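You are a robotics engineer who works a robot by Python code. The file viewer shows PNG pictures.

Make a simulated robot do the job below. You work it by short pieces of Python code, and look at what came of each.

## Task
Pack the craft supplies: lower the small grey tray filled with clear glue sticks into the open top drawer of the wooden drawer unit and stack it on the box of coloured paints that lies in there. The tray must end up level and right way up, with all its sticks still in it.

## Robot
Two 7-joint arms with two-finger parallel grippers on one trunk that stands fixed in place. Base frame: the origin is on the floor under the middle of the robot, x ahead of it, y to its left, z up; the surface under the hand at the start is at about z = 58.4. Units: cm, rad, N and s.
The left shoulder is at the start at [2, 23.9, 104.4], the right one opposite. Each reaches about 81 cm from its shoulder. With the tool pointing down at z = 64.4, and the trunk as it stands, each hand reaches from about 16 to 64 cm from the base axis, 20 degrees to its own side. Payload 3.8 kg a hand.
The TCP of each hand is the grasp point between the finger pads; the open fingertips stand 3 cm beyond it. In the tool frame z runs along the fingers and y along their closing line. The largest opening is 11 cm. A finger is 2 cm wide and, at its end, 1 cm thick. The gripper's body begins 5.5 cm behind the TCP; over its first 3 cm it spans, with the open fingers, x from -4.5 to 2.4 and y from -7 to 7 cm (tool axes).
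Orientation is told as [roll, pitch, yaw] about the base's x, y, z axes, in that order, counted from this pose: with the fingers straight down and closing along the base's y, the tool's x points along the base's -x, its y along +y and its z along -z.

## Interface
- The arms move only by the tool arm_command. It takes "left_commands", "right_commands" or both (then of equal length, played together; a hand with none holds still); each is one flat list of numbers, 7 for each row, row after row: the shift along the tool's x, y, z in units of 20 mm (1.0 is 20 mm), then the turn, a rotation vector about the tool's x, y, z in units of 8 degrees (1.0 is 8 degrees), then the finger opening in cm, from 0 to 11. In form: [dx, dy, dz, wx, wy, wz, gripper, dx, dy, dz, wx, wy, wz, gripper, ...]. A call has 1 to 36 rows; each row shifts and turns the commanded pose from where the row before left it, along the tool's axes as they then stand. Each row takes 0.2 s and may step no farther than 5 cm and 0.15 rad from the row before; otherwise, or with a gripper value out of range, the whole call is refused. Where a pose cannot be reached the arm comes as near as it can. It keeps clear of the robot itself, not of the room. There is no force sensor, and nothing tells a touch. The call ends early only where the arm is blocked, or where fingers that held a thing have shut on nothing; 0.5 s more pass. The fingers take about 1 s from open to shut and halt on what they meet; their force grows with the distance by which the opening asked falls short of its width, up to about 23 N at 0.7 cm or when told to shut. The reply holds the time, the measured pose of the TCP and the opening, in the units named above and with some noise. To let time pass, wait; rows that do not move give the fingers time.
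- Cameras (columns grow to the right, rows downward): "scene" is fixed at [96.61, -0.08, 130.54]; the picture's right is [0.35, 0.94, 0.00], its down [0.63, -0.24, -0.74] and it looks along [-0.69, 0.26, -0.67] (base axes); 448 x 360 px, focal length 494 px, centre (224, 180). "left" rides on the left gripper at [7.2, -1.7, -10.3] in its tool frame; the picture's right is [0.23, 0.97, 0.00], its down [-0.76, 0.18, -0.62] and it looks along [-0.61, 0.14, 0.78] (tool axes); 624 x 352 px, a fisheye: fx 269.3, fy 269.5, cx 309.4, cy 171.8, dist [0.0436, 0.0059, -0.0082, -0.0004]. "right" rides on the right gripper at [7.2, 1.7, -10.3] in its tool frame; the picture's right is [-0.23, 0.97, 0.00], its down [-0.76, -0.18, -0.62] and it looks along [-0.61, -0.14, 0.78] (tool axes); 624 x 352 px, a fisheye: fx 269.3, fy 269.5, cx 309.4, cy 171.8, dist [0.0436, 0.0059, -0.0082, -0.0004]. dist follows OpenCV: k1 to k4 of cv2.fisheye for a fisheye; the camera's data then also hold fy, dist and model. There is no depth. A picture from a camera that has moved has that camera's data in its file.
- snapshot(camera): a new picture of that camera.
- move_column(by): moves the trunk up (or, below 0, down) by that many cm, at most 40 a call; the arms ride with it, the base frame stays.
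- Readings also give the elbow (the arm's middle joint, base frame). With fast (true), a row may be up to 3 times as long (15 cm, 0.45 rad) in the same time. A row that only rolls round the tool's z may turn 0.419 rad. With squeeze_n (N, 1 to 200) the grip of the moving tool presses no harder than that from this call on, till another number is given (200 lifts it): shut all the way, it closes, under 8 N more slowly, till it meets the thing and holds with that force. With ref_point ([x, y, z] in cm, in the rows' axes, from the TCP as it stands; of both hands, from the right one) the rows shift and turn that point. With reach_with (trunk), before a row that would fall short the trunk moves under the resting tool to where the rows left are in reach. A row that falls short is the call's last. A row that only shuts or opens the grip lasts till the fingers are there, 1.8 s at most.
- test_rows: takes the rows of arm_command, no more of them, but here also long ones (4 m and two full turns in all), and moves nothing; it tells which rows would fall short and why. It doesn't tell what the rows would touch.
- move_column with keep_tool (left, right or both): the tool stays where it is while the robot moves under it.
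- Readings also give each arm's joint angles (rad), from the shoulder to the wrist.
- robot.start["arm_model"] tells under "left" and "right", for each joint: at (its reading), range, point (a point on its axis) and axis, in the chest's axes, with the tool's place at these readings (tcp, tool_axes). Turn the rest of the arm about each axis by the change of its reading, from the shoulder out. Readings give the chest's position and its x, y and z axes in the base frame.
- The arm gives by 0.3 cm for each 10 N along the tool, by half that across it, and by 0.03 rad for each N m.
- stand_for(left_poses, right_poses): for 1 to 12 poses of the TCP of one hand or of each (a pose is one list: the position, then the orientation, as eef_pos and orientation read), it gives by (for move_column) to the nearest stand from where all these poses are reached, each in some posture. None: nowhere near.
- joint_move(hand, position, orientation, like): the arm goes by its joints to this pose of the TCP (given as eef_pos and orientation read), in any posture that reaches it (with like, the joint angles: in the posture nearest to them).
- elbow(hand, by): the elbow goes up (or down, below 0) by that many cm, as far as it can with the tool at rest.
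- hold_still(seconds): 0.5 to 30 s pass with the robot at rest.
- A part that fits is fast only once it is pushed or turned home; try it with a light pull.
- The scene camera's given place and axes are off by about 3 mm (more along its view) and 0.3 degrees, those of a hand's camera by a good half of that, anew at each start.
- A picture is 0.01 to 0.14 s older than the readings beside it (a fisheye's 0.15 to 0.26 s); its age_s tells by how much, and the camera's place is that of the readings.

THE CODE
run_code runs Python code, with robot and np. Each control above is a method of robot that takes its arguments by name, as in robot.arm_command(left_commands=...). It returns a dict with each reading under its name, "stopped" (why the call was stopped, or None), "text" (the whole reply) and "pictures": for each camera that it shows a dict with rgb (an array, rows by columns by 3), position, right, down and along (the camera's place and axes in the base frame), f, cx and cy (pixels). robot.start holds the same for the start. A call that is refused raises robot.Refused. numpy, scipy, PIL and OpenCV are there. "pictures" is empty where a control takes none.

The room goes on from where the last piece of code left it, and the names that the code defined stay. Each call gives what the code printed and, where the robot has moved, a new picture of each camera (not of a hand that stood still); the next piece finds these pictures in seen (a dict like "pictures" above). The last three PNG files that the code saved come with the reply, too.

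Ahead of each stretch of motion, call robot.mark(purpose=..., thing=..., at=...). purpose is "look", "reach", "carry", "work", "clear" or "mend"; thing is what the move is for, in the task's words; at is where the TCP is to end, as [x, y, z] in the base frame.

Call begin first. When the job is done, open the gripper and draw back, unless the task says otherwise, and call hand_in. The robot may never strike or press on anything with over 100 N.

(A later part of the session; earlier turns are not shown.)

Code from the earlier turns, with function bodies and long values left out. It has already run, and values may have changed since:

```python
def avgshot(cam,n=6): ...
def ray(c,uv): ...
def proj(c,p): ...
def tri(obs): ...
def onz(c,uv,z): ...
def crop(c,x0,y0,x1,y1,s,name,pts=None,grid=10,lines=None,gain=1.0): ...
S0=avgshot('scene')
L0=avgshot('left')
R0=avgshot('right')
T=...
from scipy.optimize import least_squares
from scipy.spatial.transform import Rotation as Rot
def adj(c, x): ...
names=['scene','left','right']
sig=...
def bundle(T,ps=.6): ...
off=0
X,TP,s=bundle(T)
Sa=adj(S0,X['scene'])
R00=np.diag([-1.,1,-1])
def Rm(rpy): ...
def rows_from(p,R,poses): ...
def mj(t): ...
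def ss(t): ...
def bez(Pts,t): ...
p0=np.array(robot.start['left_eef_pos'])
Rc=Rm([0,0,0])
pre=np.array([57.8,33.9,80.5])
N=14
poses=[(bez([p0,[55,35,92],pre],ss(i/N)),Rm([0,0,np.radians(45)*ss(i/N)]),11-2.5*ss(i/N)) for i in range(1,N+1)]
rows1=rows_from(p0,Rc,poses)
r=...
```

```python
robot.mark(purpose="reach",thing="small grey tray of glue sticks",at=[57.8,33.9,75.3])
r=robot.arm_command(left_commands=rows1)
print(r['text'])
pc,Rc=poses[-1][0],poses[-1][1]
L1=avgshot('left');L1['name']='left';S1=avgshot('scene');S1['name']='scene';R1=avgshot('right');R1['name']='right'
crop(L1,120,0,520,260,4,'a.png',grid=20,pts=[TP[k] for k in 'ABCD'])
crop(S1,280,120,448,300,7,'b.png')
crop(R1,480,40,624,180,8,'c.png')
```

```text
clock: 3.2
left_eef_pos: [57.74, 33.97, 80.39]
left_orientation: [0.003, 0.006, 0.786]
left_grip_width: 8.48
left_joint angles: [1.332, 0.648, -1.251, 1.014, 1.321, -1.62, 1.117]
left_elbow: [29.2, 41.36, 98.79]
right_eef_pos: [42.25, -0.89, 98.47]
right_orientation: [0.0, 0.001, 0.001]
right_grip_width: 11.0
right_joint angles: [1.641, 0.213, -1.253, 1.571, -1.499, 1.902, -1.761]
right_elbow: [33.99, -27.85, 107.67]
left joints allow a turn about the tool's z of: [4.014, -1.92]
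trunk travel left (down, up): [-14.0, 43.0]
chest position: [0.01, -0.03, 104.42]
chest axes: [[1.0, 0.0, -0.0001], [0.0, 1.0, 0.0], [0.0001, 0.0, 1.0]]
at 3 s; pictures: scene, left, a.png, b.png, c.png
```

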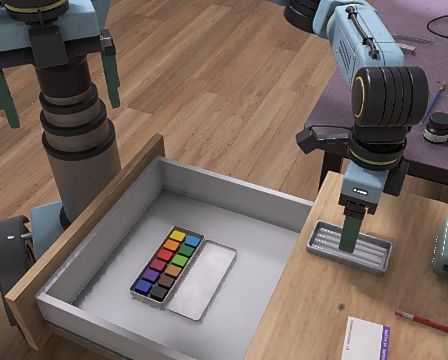

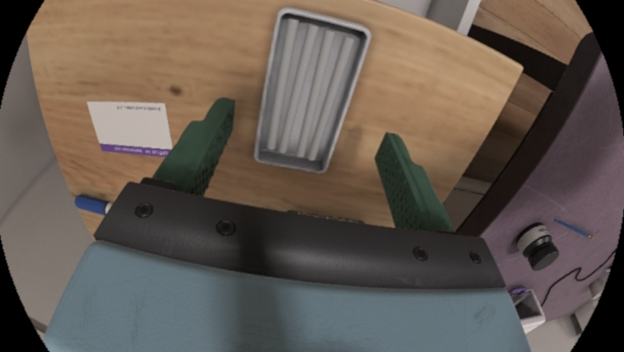

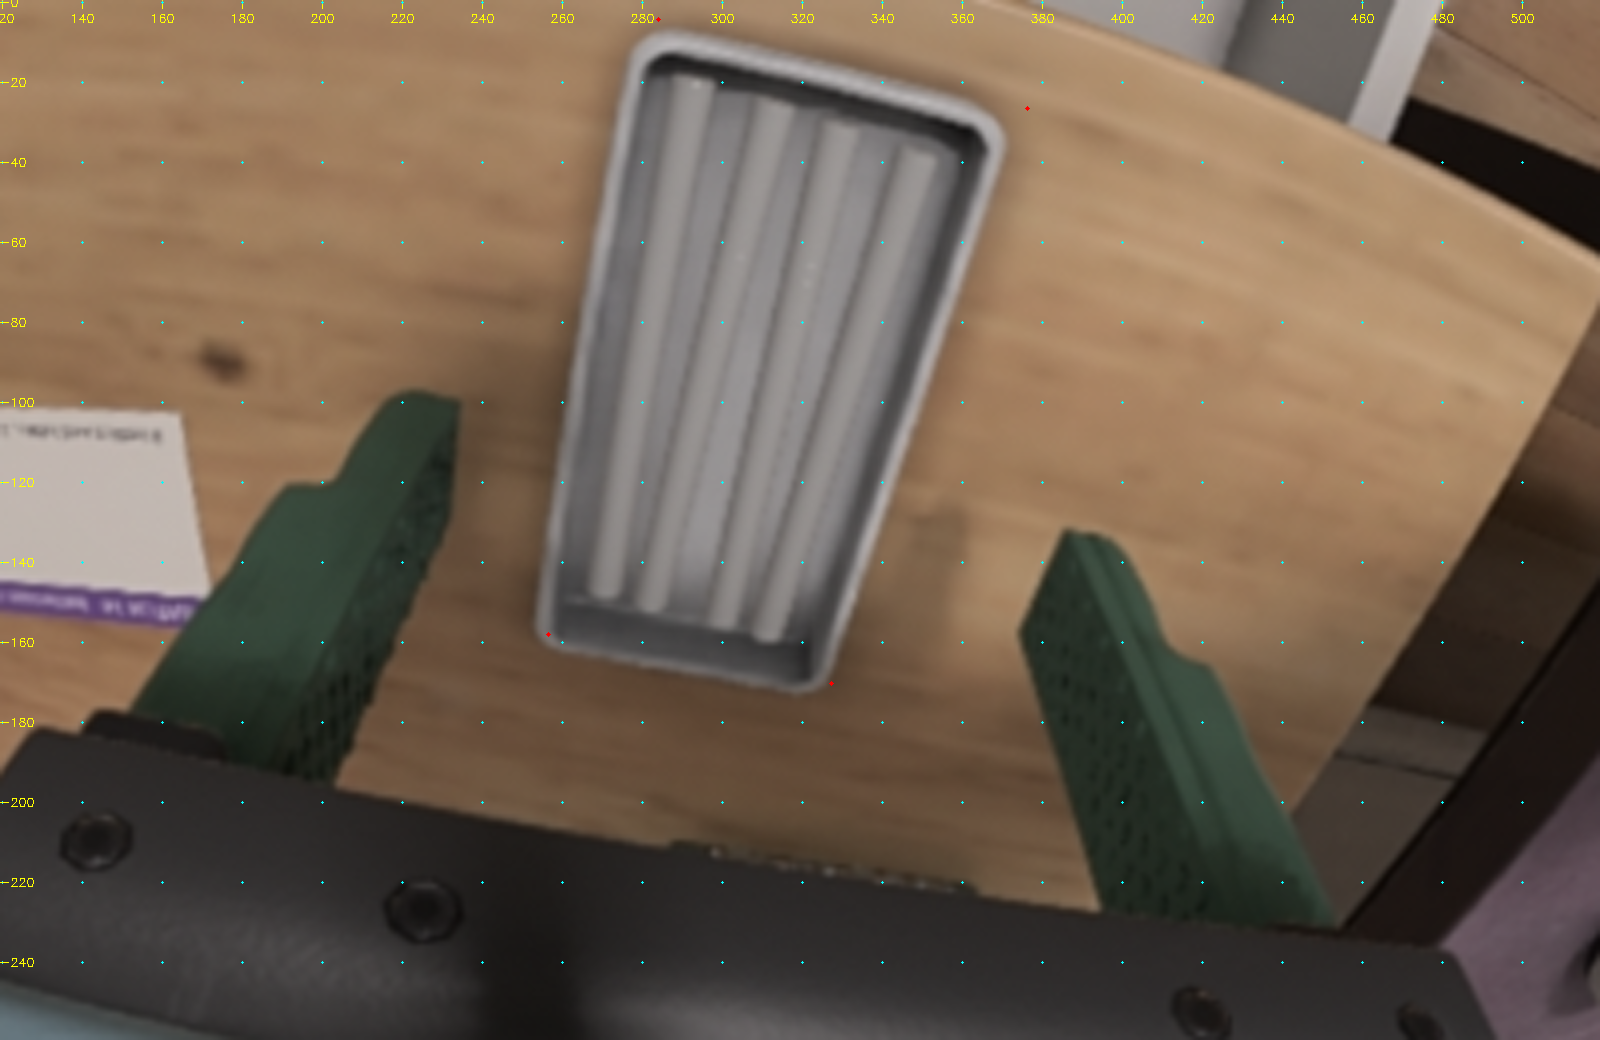

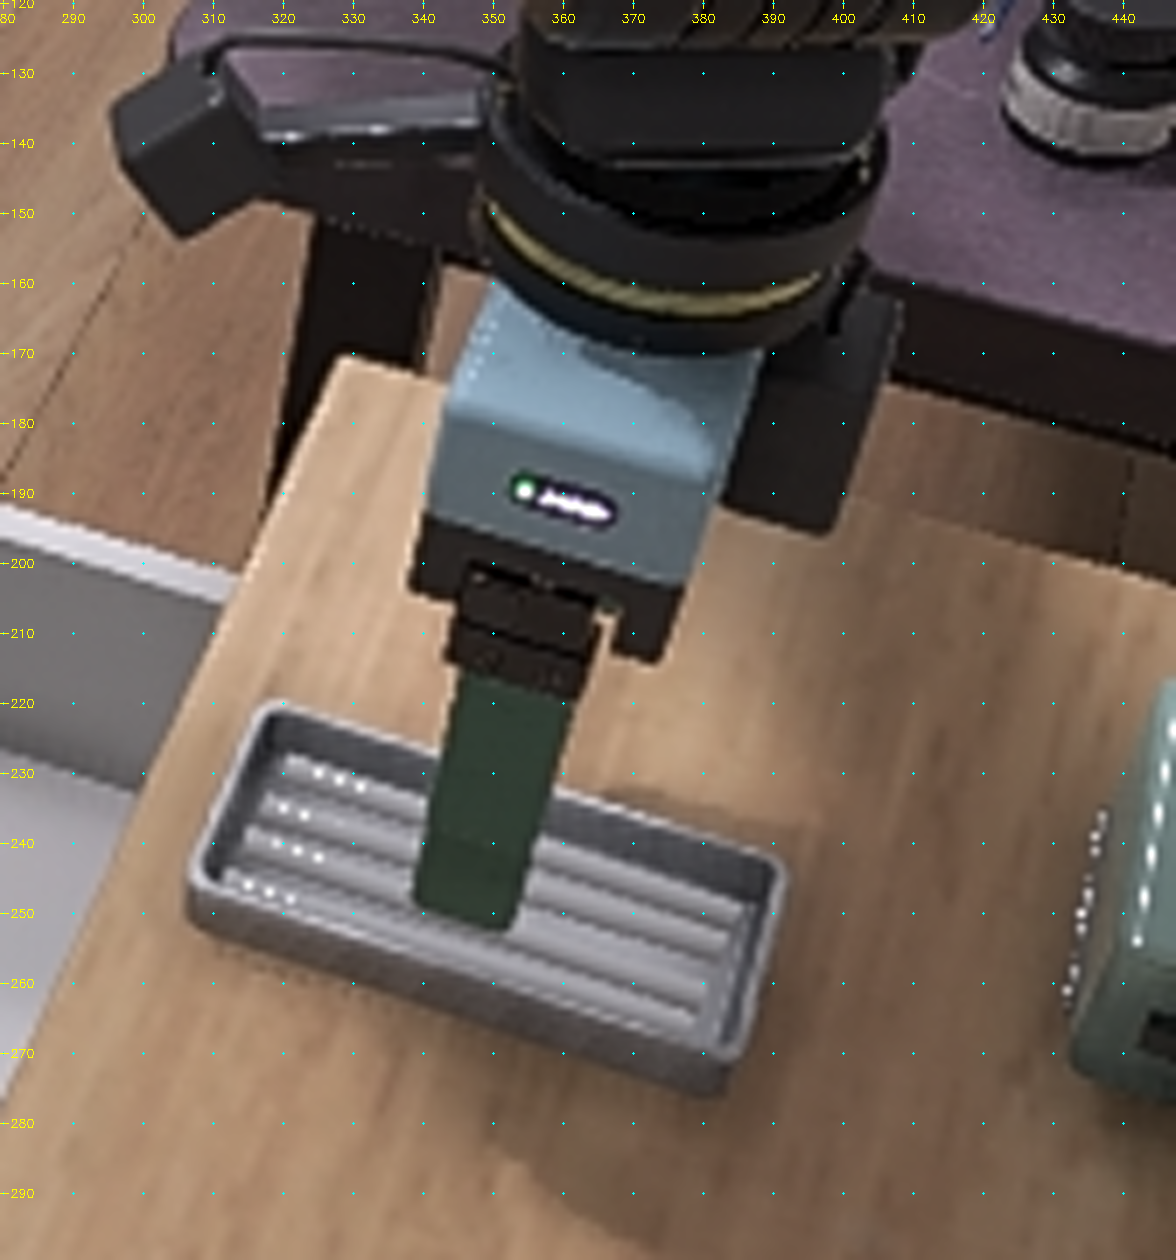

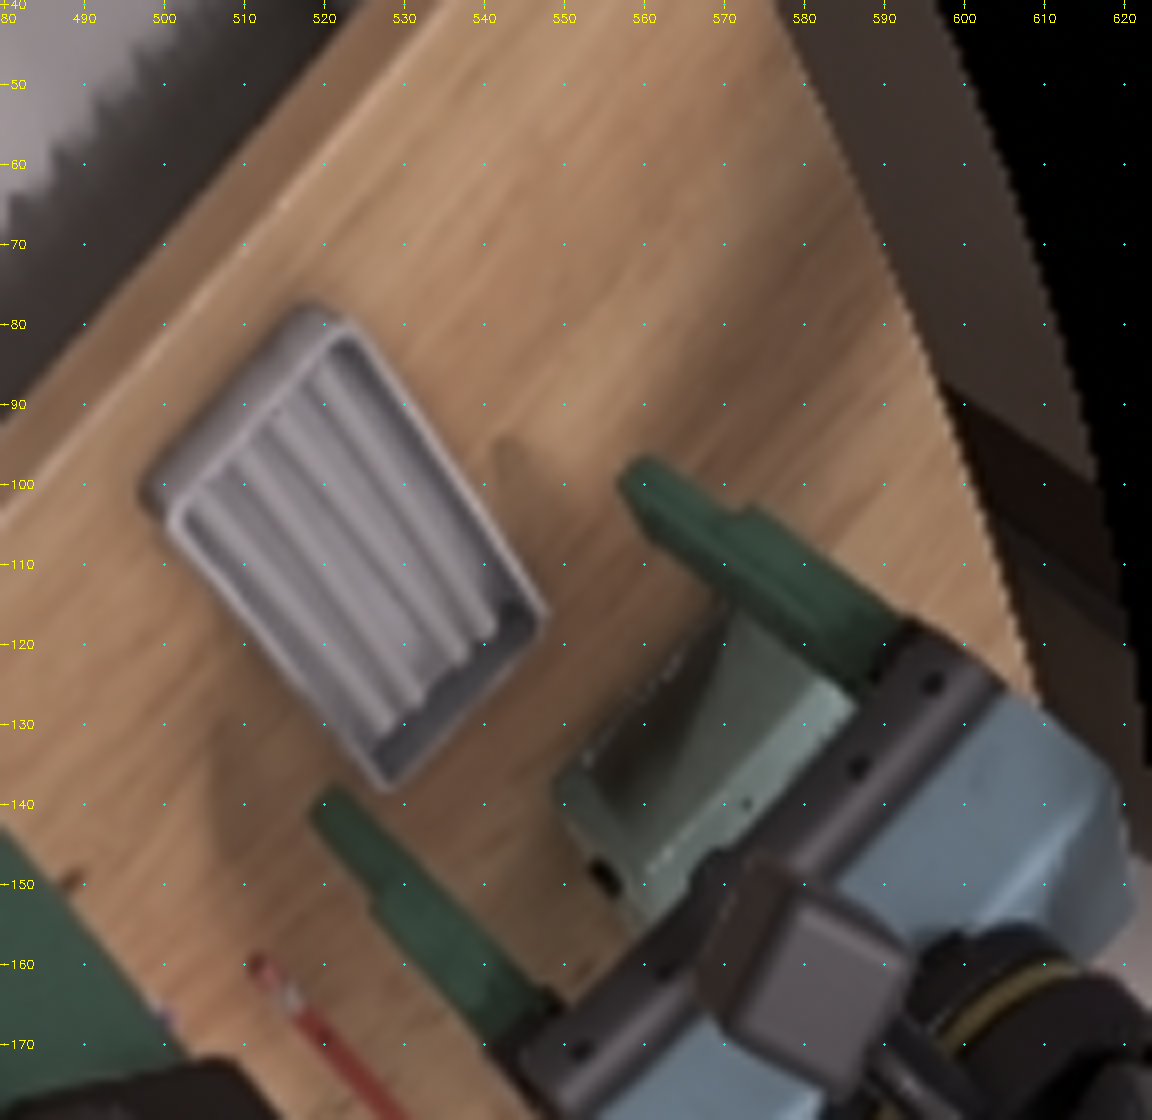

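```python
for k,uv in {'D':(281.3,9.3),'A':(368.7,28.8),'B':(324.8,171.2),'C':(254.8,160),'knot':(175,90),'topcorner2':(164.5,102.8)}.items(): T[k].append((L1,uv))
T['knot'].append((R0,(488,149.7)))
off=0
X,TP,s=bundle(T);print('off',off,s.cost)
for n in names:print(n,X[n][:3],np.degrees(X[n][3:]))
for k in TP:print(k,TP[k],[np.round(proj(adj(c,X[c['name']]),TP[k])-np.array(uv)-off,1).tolist() for c,uv in T[k]])
pm=np.array(r['left_eef_pos']);Rme=Rm(r['left_orientation'])
print(Rme.T@(L1['position']-pm), Rm(robot.start['left_orientation']).T@(L0['position']-p0))
tips=[pm+Rme@np.array([a,b,3]) for b in (-4.24,4.24,-5.24,5.24) for a in (1,-1)]
La=adj(L1,X['left']);Sa=adj(S1,X['scene']);Ra=adj(R1,X['right'])
print(proj(La,tips))
crop(La,200,0,440,190,6,'a.png',grid=10,pts=[TP[k] for k in 'ABCD']+tips)
crop(Sa,295,205,405,290,11,'b.png',pts=[TP[k] for k in 'ABCD']+tips)
crop(Ra,485,65,585,165,11,'c.png',pts=[TP[k] for k in 'ABCD']+tips)
```

```text
off 0 19.581181479804492
scene [-0.14  0.09 -0.34] [-0.32 -0.32  0.07]
left [ 0.15 -0.03 -0.11] [0.05 0.11 0.1 ]
right [0.05 0.07 0.18] [-0.09  0.    0.11]
A [51.86 31.86 73.2 ] [[-0.3, 0.5], [-0.6, 0.2], [-0.8, 0.2], [0.6, 0.4]]
B [59.94 40.14 73.23] [[-0.3, -0.2], [0.4, -0.2], [-0.0, -0.0], [-0.3, 0.1]]
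C [64.08 36.1  73.29] [[0.1, -0.2], [0.3, -0.3], [0.3, 0.2], [-0.3, -0.2]]
D [55.88 28.   73.19] [[0.2, -0.0], [0.1, -0.3], [-0.1, -0.1]]
knot [66.24 28.   71.71] [[-0.2, -0.0], [0.3, 0.2], [0.2, -0.1], [-0.1, 0.6]]
corner [40.4  40.72 71.33] [[0.6, 0.1], [-0.4, -0.1], [0.2, -0.3]]
blue [43.86  3.94 59.16] [[-0.5, -0.3], [0.6, 0.4], [-0.0, -0.0]]
black [46.05  6.16 59.05] [[-0.1, -0.1], [0.2, 0.3], [-0.1, -0.2]]
brown [44.28  7.95 59.11] [[-0.2, -0.3], [0.4, 0.4], [-0.2, -0.1]]
ochre [42.52  9.74 59.18] [[-0.3, -0.2], [0.4, 0.3], [-0.1, -0.0]]
purple [42.11  5.76 59.11] [[-0.3, 0.1], [0.3, -0.1]]
crimson [40.33  7.55 59.11] [[-0.1, 0.0], [0.1, -0.0]]
lgreen [40.75 11.57 59.1 ] [[-0.1, 0.0], [0.1, -0.0]]
bx1 [44.07  1.48 59.39] [[-0.1, -0.3], [-0.1, 0.7], [0.4, -0.4]]
bx2 [48.51  6.08 59.21] [[-0.1, 0.0], [0.1, -0.1], [0.0, 0.1]]
lid1 [53.33 10.91 58.12] [[0.5, 0.3], [0.2, 0.3], [-0.7, -0.9]]
lid2 [41.89 22.53 58.34] [[0.6, 0.5], [0.4, 0.1], [-0.7, -0.9]]
drawer_nr [ 45.08 -12.39  65.98] [[0.3, 0.3], [-0.0, -0.2], [-0.7, -0.1]]
topcorner2 [67.87 28.19 71.68] [[0.2, -0.1], [0.3, 0.2], [-0.1, -0.2]]
pencil [69.67 34.35 72.02] [[0.1, -0.1], [-0.0, 0.5], [-0.4, -0.5]]
[  7.13  -1.74 -10.15] [  7.34  -1.62 -10.26]
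[[234.45  97.19]
 [231.66 128.84]
 [383.74 128.33]
 [371.62 155.96]
 [216.6   94.21]
 [215.01 125.92]
 [399.06 132.16]
 [386.26 159.07]]
at 3 s; pictures: a.png, b.png, c.png
```

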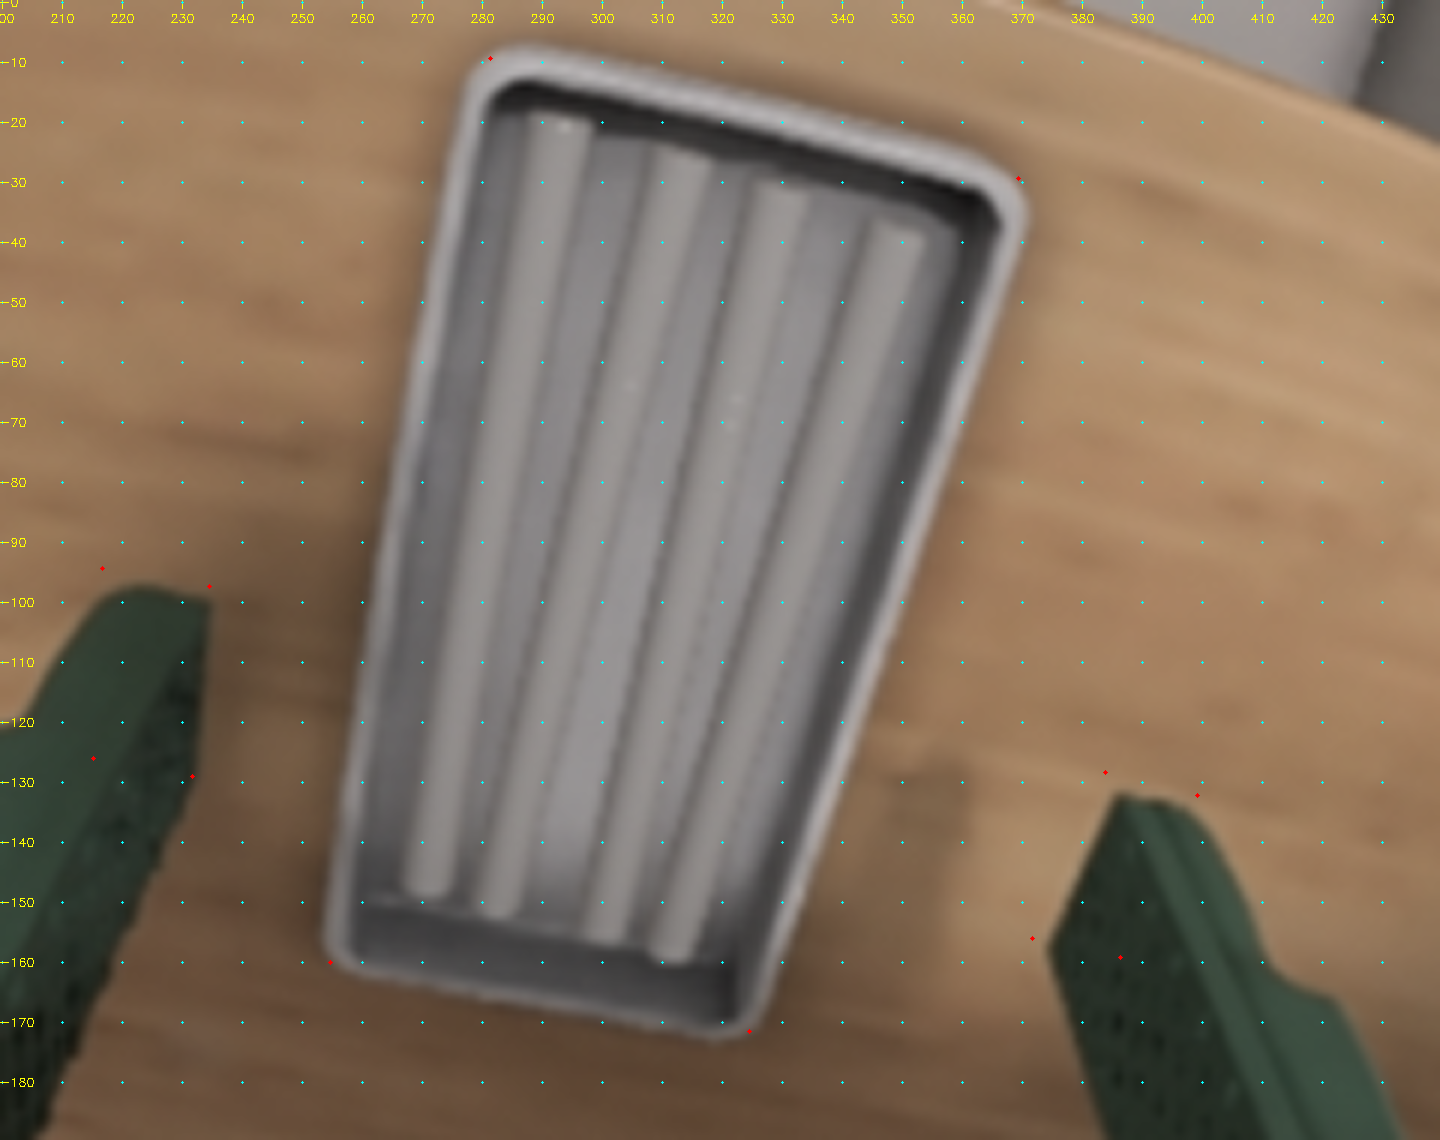

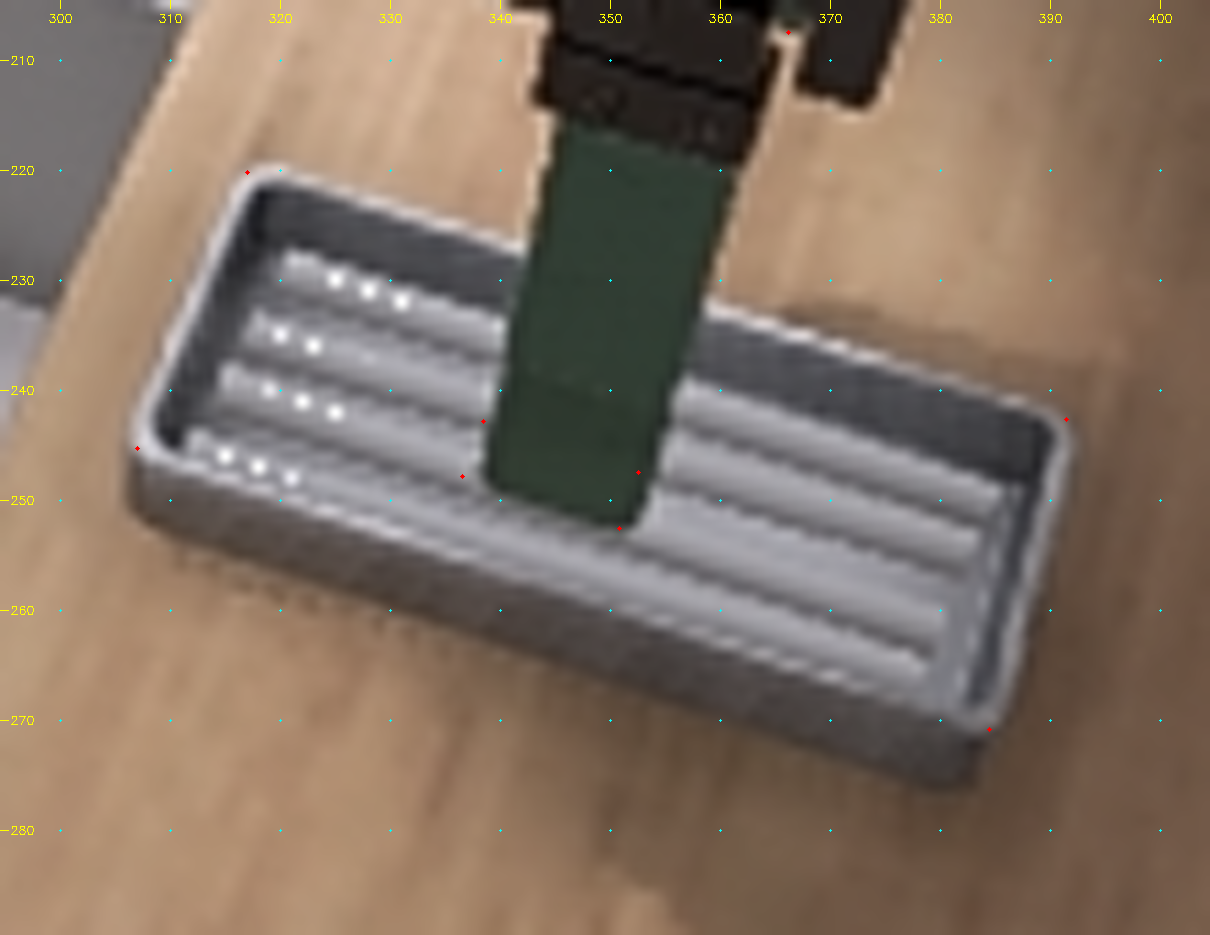

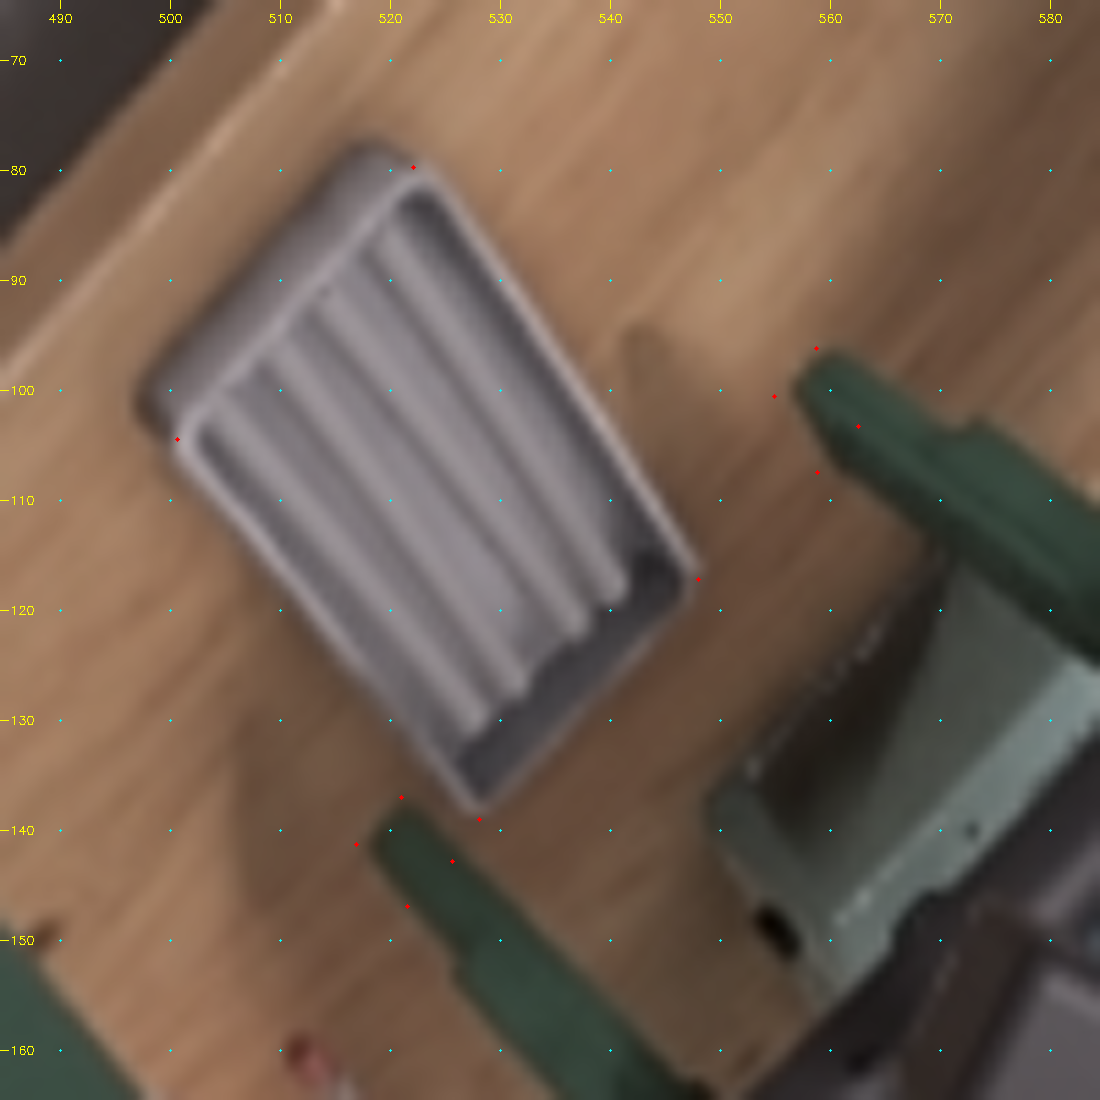

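```python
g=np.array([57.93,33.98,75.05]);Rg=Rm([0,0,np.radians(45.1)])
N=7
poses=[(pc+(g-pc)*ss(i/N),Rg,8.5-1.0*ss(i/N)) for i in range(1,N+1)]
r=robot.arm_command(left_commands=rows_from(pc,Rc,poses));pc,Rc=g,Rg
print(r['text'][:200],r['stopped'])
L2=avgshot('left',3);L2['name']='left';r2=r
if r['stopped'] is None and abs(r['left_eef_pos'][2]-75)<.3:
    r=robot.arm_command(left_commands=[0,0,0,0,0,0,0],squeeze_n=14)
    print(r['text'])
L3=avgshot('left');L3['name']='left';S3=avgshot('scene');S3['name']='scene';R3=avgshot('right');R3['name']='right';r3=r
crop(L3,160,0,480,240,5,'a.png',grid=20)
crop(adj(S3,X['scene']),295,205,405,290,11,'b.png',pts=[TP[k] for k in 'ABCD'])
crop(adj(R3,X['right']),485,65,585,165,11,'c.png',pts=[TP[k] for k in 'ABCD'])
```

```text
clock: 4.9
left_eef_pos: [57.86, 34.09, 75.01]
left_orientation: [-0.003, 0.003, 0.784]
left_grip_width: 7.6
left_joint angles: [1.267, 0.623, -1.297, 0.955, 1.321, -1.503, 1.091]
left_elbow: [28.8, 4 None
clock: 5.8
left_eef_pos: [57.86, 34.09, 75.02]
left_orientation: [0.001, 0.002, 0.785]
left_grip_width: 5.97
left_joint angles: [1.269, 0.621, -1.297, 0.955, 1.319, -1.504, 1.091]
left_elbow: [28.8, 40.24, 96.9]
right_eef_pos: [42.24, -0.89, 98.47]
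right_orientation: [0.0, 0.001, 0.001]
right_grip_width: 11.0
right_joint angles: [1.642, 0.211, -1.251, 1.569, -1.497, 1.904, -1.761]
right_elbow: [33.99, -27.85, 107.67]
left joints allow a turn about the tool's z of: [4.014, -1.92]
trunk travel left (down, up): [-14.0, 43.0]
chest position: [0.05, -0.01, 104.24]
chest axes: [[1.0, 0.0, 0.0], [0.0, 1.0, 0.0], [0.0, 0.0, 1.0]]
at 6 s; pictures: scene, left, a.png, b.png, c.png
```

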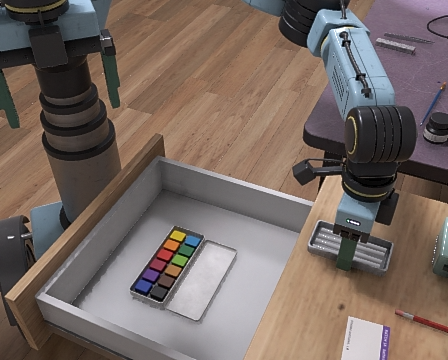

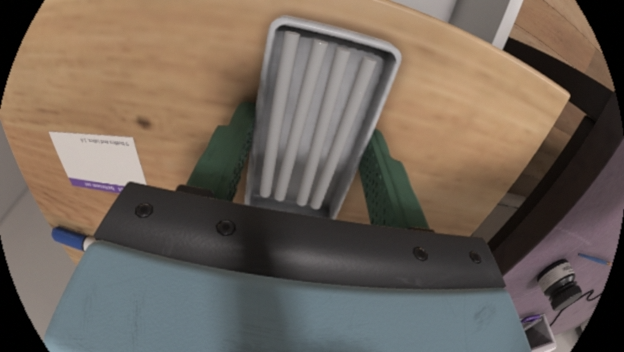

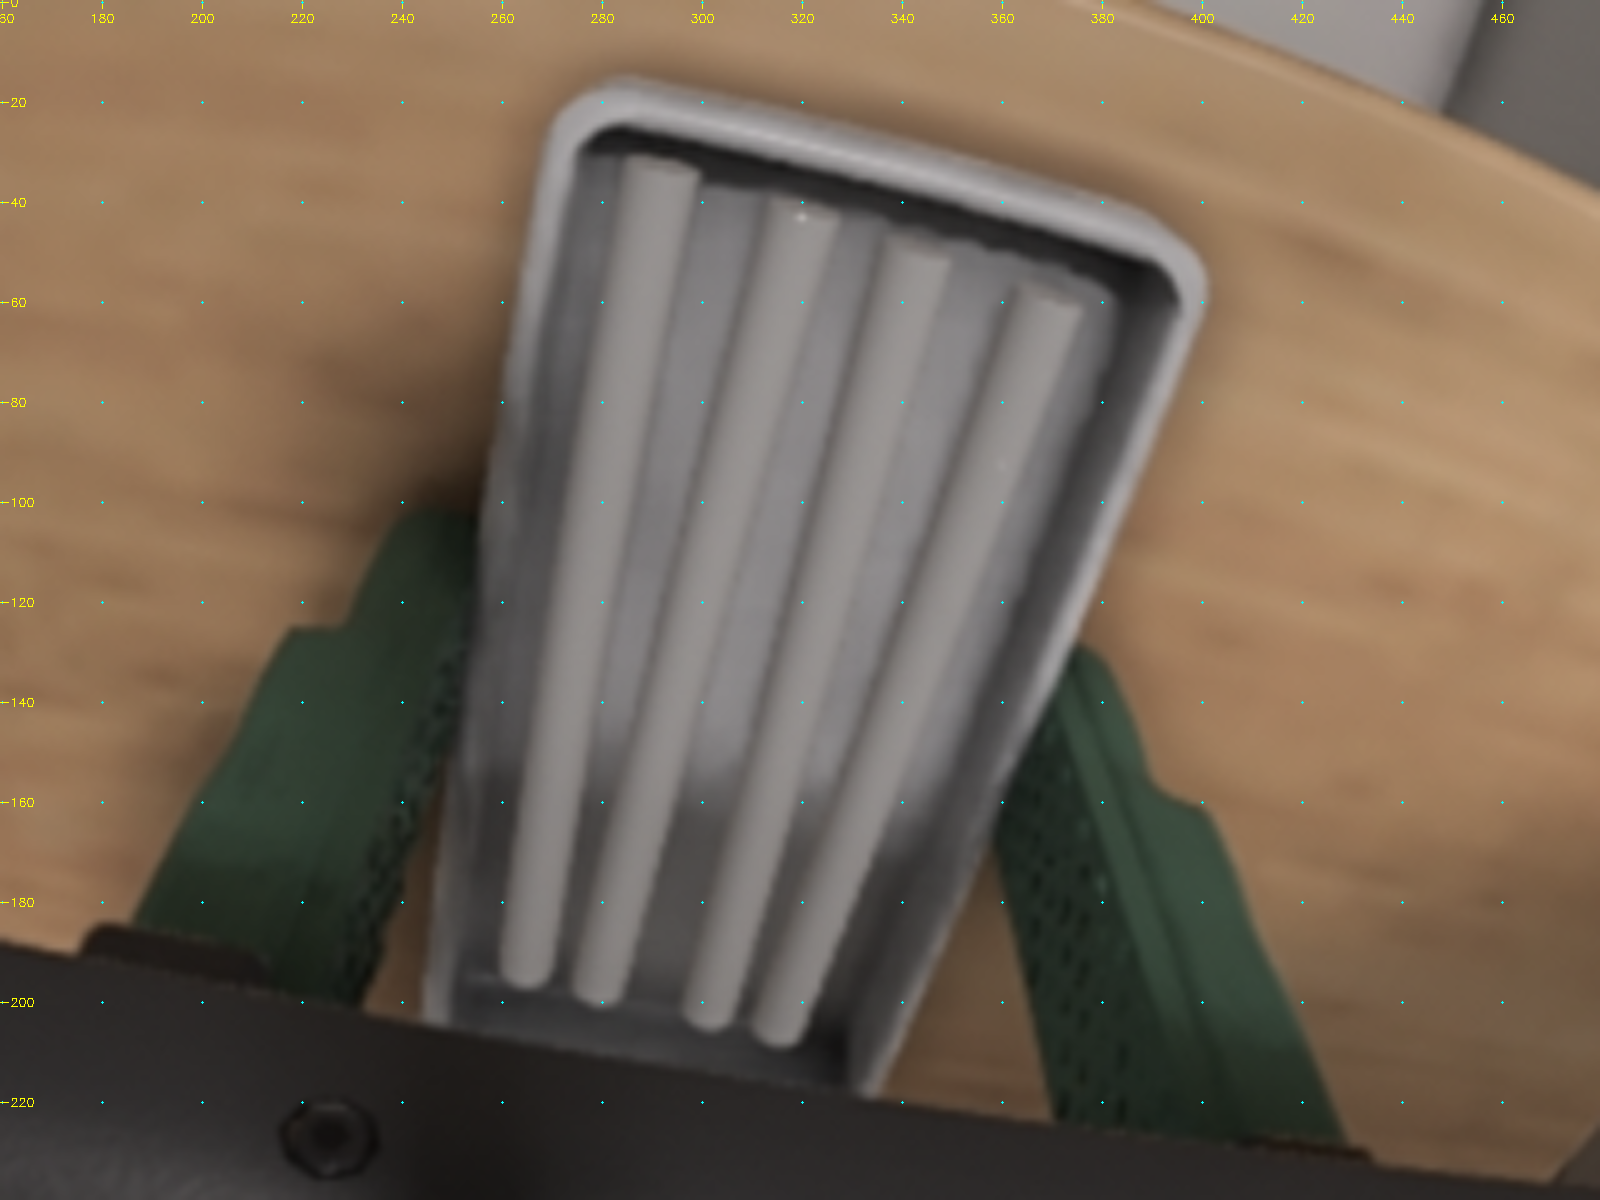

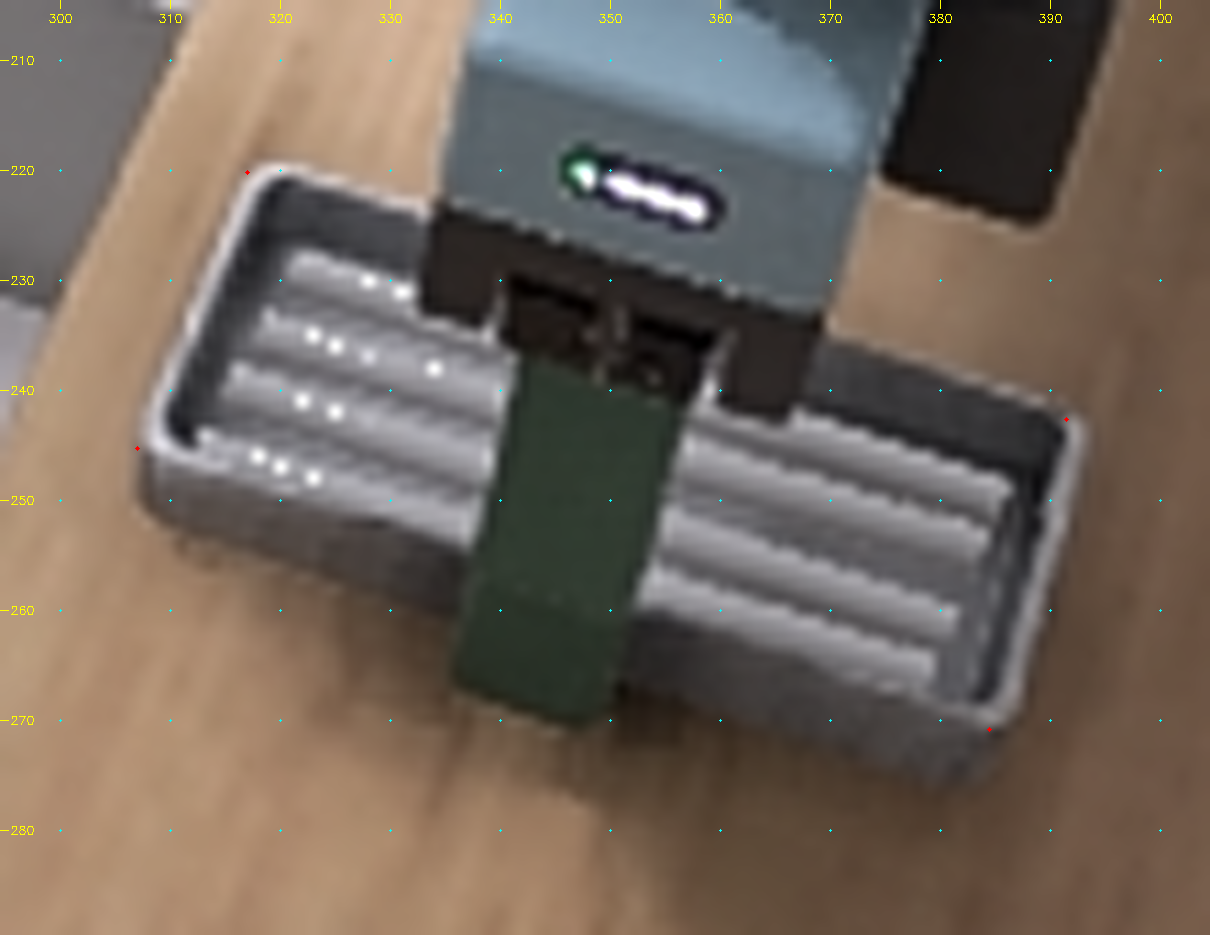

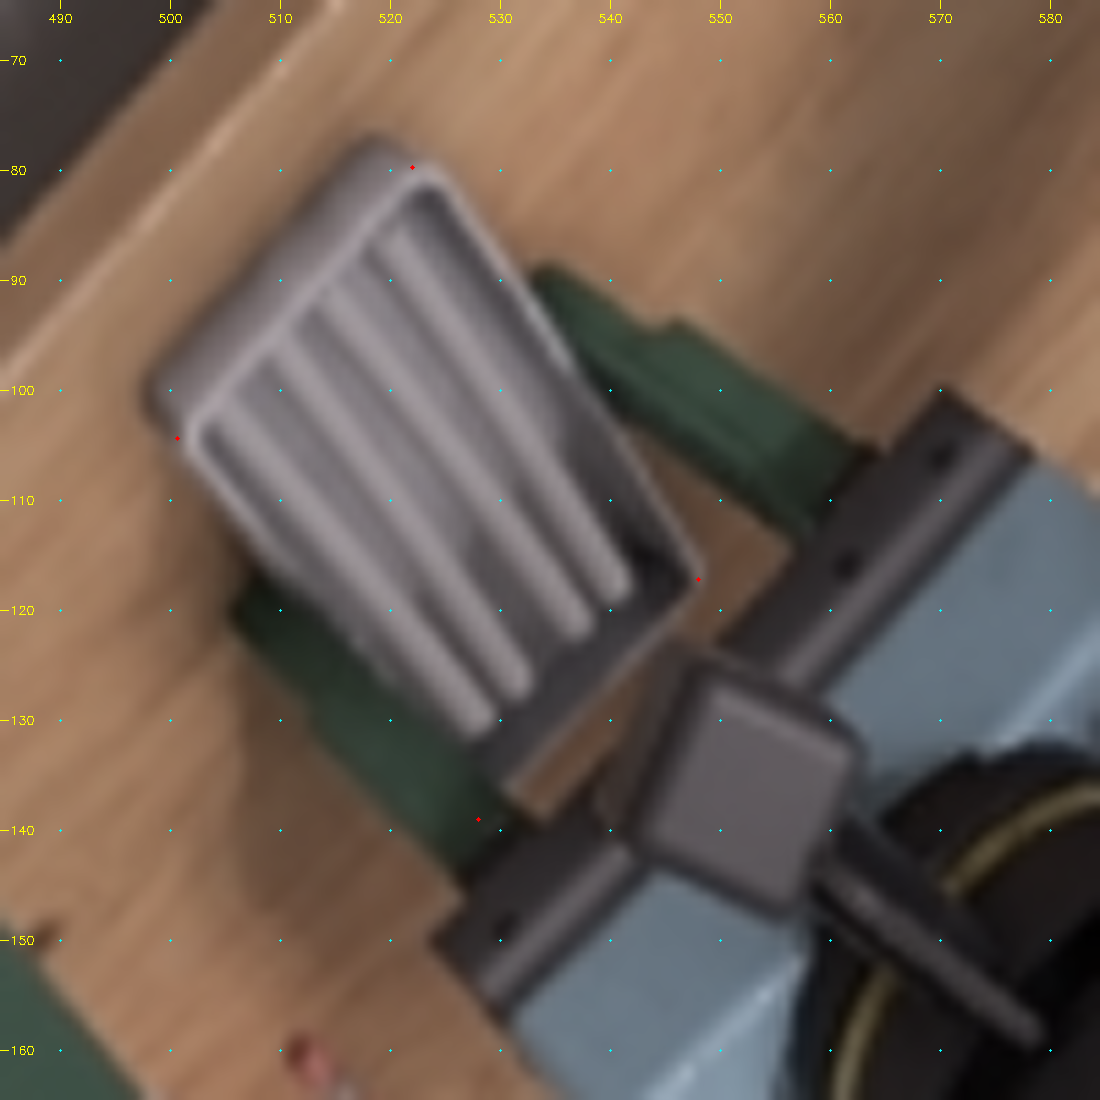

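```python
mid=np.array([45.0,14.6,68.5]);yawP=-45.0
N=27
CP=[g,g+[0,0,4],g+[0,0,6],[50,23,83],[46.5,16,79],mid]
# arc-length parametrisation with a smooth speed profile
def smoothpath(CP,N):
    tt=np.linspace(0,1,400);Q=np.array([bez(CP,t) for t in tt]);L=np.r_[0,np.cumsum(np.linalg.norm(np.diff(Q,axis=0),axis=1))]
    u=np.array([ss(i/N) for i in range(1,N+1)])
    return np.stack([np.interp(u*L[-1],L,Q[:,j]) for j in range(3)],1),u
Q,u=smoothpath(CP,N)
poses=[]
for i,q in enumerate(Q):
    y=45.1+(yawP-45.1)*ss((i+1-4)/(N-4))
    poses.append((q,Rm([0,0,np.radians(y)]),0))
    w=q+[0,0,19];f=np.array([42.2,6,np.clip(w[2],95.5,110)])
    print(q,round(y,1),'s',round((q[0]+q[1])/2**.5,1),'bottom over top',round(q[2]-75.05,1),'wrist-finger',round(np.linalg.norm(w-f),1))
rows2=rows_from(pc,Rc,poses)
print(robot.test_rows(left_commands=rows2)['text'])
```

```text
[57.93 33.98 75.18] 45.1 s 65.0 bottom over top 0.1 wrist-finger 32.1
[57.93 33.98 75.56] 45.1 s 65.0 bottom over top 0.5 wrist-finger 32.1
[57.92 33.96 76.16] 45.1 s 65.0 bottom over top 1.1 wrist-finger 32.1
[57.85 33.87 76.96] 45.1 s 64.9 bottom over top 1.9 wrist-finger 32.0
[57.64 33.57 77.89] 44.6 s 64.5 bottom over top 2.8 wrist-finger 31.6
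[57.2  32.94 78.77] 43.2 s 63.7 bottom over top 3.7 wrist-finger 30.8
[56.57 32.03 79.46] 40.9 s 62.6 bottom over top 4.4 wrist-finger 29.7
[55.8  30.91 79.95] 37.9 s 61.3 bottom over top 4.9 wrist-finger 28.4
[54.95 29.65 80.27] 34.2 s 59.8 bottom over top 5.2 wrist-finger 26.9
[54.04 28.3  80.43] 29.9 s 58.2 bottom over top 5.4 wrist-finger 25.2
[53.09 26.87 80.44] 25.1 s 56.5 bottom over top 5.4 wrist-finger 23.5
[52.13 25.41 80.29] 20.0 s 54.8 bottom over top 5.2 wrist-finger 21.8
[51.17 23.93 79.98] 14.5 s 53.1 bottom over top 4.9 wrist-finger 20.0
[50.23 22.48 79.5 ] 8.8 s 51.4 bottom over top 4.5 wrist-finger 18.3
[49.33 21.07 78.85] 3.0 s 49.8 bottom over top 3.8 wrist-finger 16.7
[48.49 19.76 78.03] -2.9 s 48.3 bottom over top 3.0 wrist-finger 15.1
[47.74 18.58 77.05] -8.7 s 46.9 bottom over top 2.0 wrist-finger 13.7
[47.09 17.55 75.95] -14.4 s 45.7 bottom over top 0.9 wrist-finger 12.6
[46.55 16.71 74.76] -19.9 s 44.7 bottom over top -0.3 wrist-finger 11.7
[46.11 16.05 73.56] -25.0 s 44.0 bottom over top -1.5 wrist-finger 11.2
[45.77 15.55 72.39] -29.8 s 43.4 bottom over top -2.7 wrist-finger 11.0
[45.5  15.19 71.31] -34.1 s 42.9 bottom over top -3.7 wrist-finger 11.1
[45.31 14.94 70.37] -37.8 s 42.6 bottom over top -4.7 wrist-finger 11.3
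[45.17 14.77 69.58] -40.8 s 42.4 bottom over top -5.5 wrist-finger 11.6
[45.07 14.67 69.  ] -43.1 s 42.2 bottom over top -6.1 wrist-finger 11.8
[45.02 14.62 68.63] -44.5 s 42.2 bottom over top -6.4 wrist-finger 12.0
[45.  14.6 68.5] -45.0 s 42.1 bottom over top -6.5 wrist-finger 12.1
every row is in reach
at 6 s; pictures: scene
```

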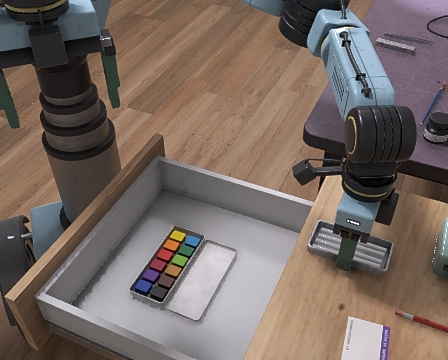

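```python
robot.mark(purpose="carry",thing="small grey tray of glue sticks onto the box of coloured paints",at=[40.4,9.6,62.8])
r=robot.arm_command(left_commands=rows2);pc,Rc=poses[-1][0],poses[-1][1]
print(r['text'])
L4=avgshot('left');L4['name']='left';S4=avgshot('scene');S4['name']='scene';R4=avgshot('right');R4['name']='right';r4=r
crop(L4,120,0,440,240,5,'a.png',grid=20)
crop(S4,110,190,280,340,7,'b.png')
crop(R4,300,0,480,120,8,'c.png')
```

```text
clock: 8.0
left_eef_pos: [55.26, 30.12, 80.2]
left_orientation: [0.002, 0.002, 0.619]
left_grip_width: 4.19
left_joint angles: [1.309, 0.689, -1.271, 1.241, 1.339, -1.63, 1.133]
left_elbow: [28.13, 42.16, 98.26]
right_eef_pos: [42.24, -0.87, 98.47]
right_orientation: [0.0, 0.001, 0.001]
right_grip_width: 11.0
right_joint angles: [1.642, 0.211, -1.251, 1.569, -1.497, 1.904, -1.761]
right_elbow: [33.99, -27.85, 107.67]
left joints allow a turn about the tool's z of: [4.014, -1.92]
trunk travel left (down, up): [-13.9, 43.1]
chest position: [0.05, 0.01, 104.24]
chest axes: [[1.0, 0.0, 0.0], [0.0, 1.0, -0.0002], [0.0, 0.0002, 1.0]]
stopped in row 9 (left hand): the held thing left the tool; the commanded pose is now the measured one
at 9 s; pictures: scene, left, a.png, b.png, c.png
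```

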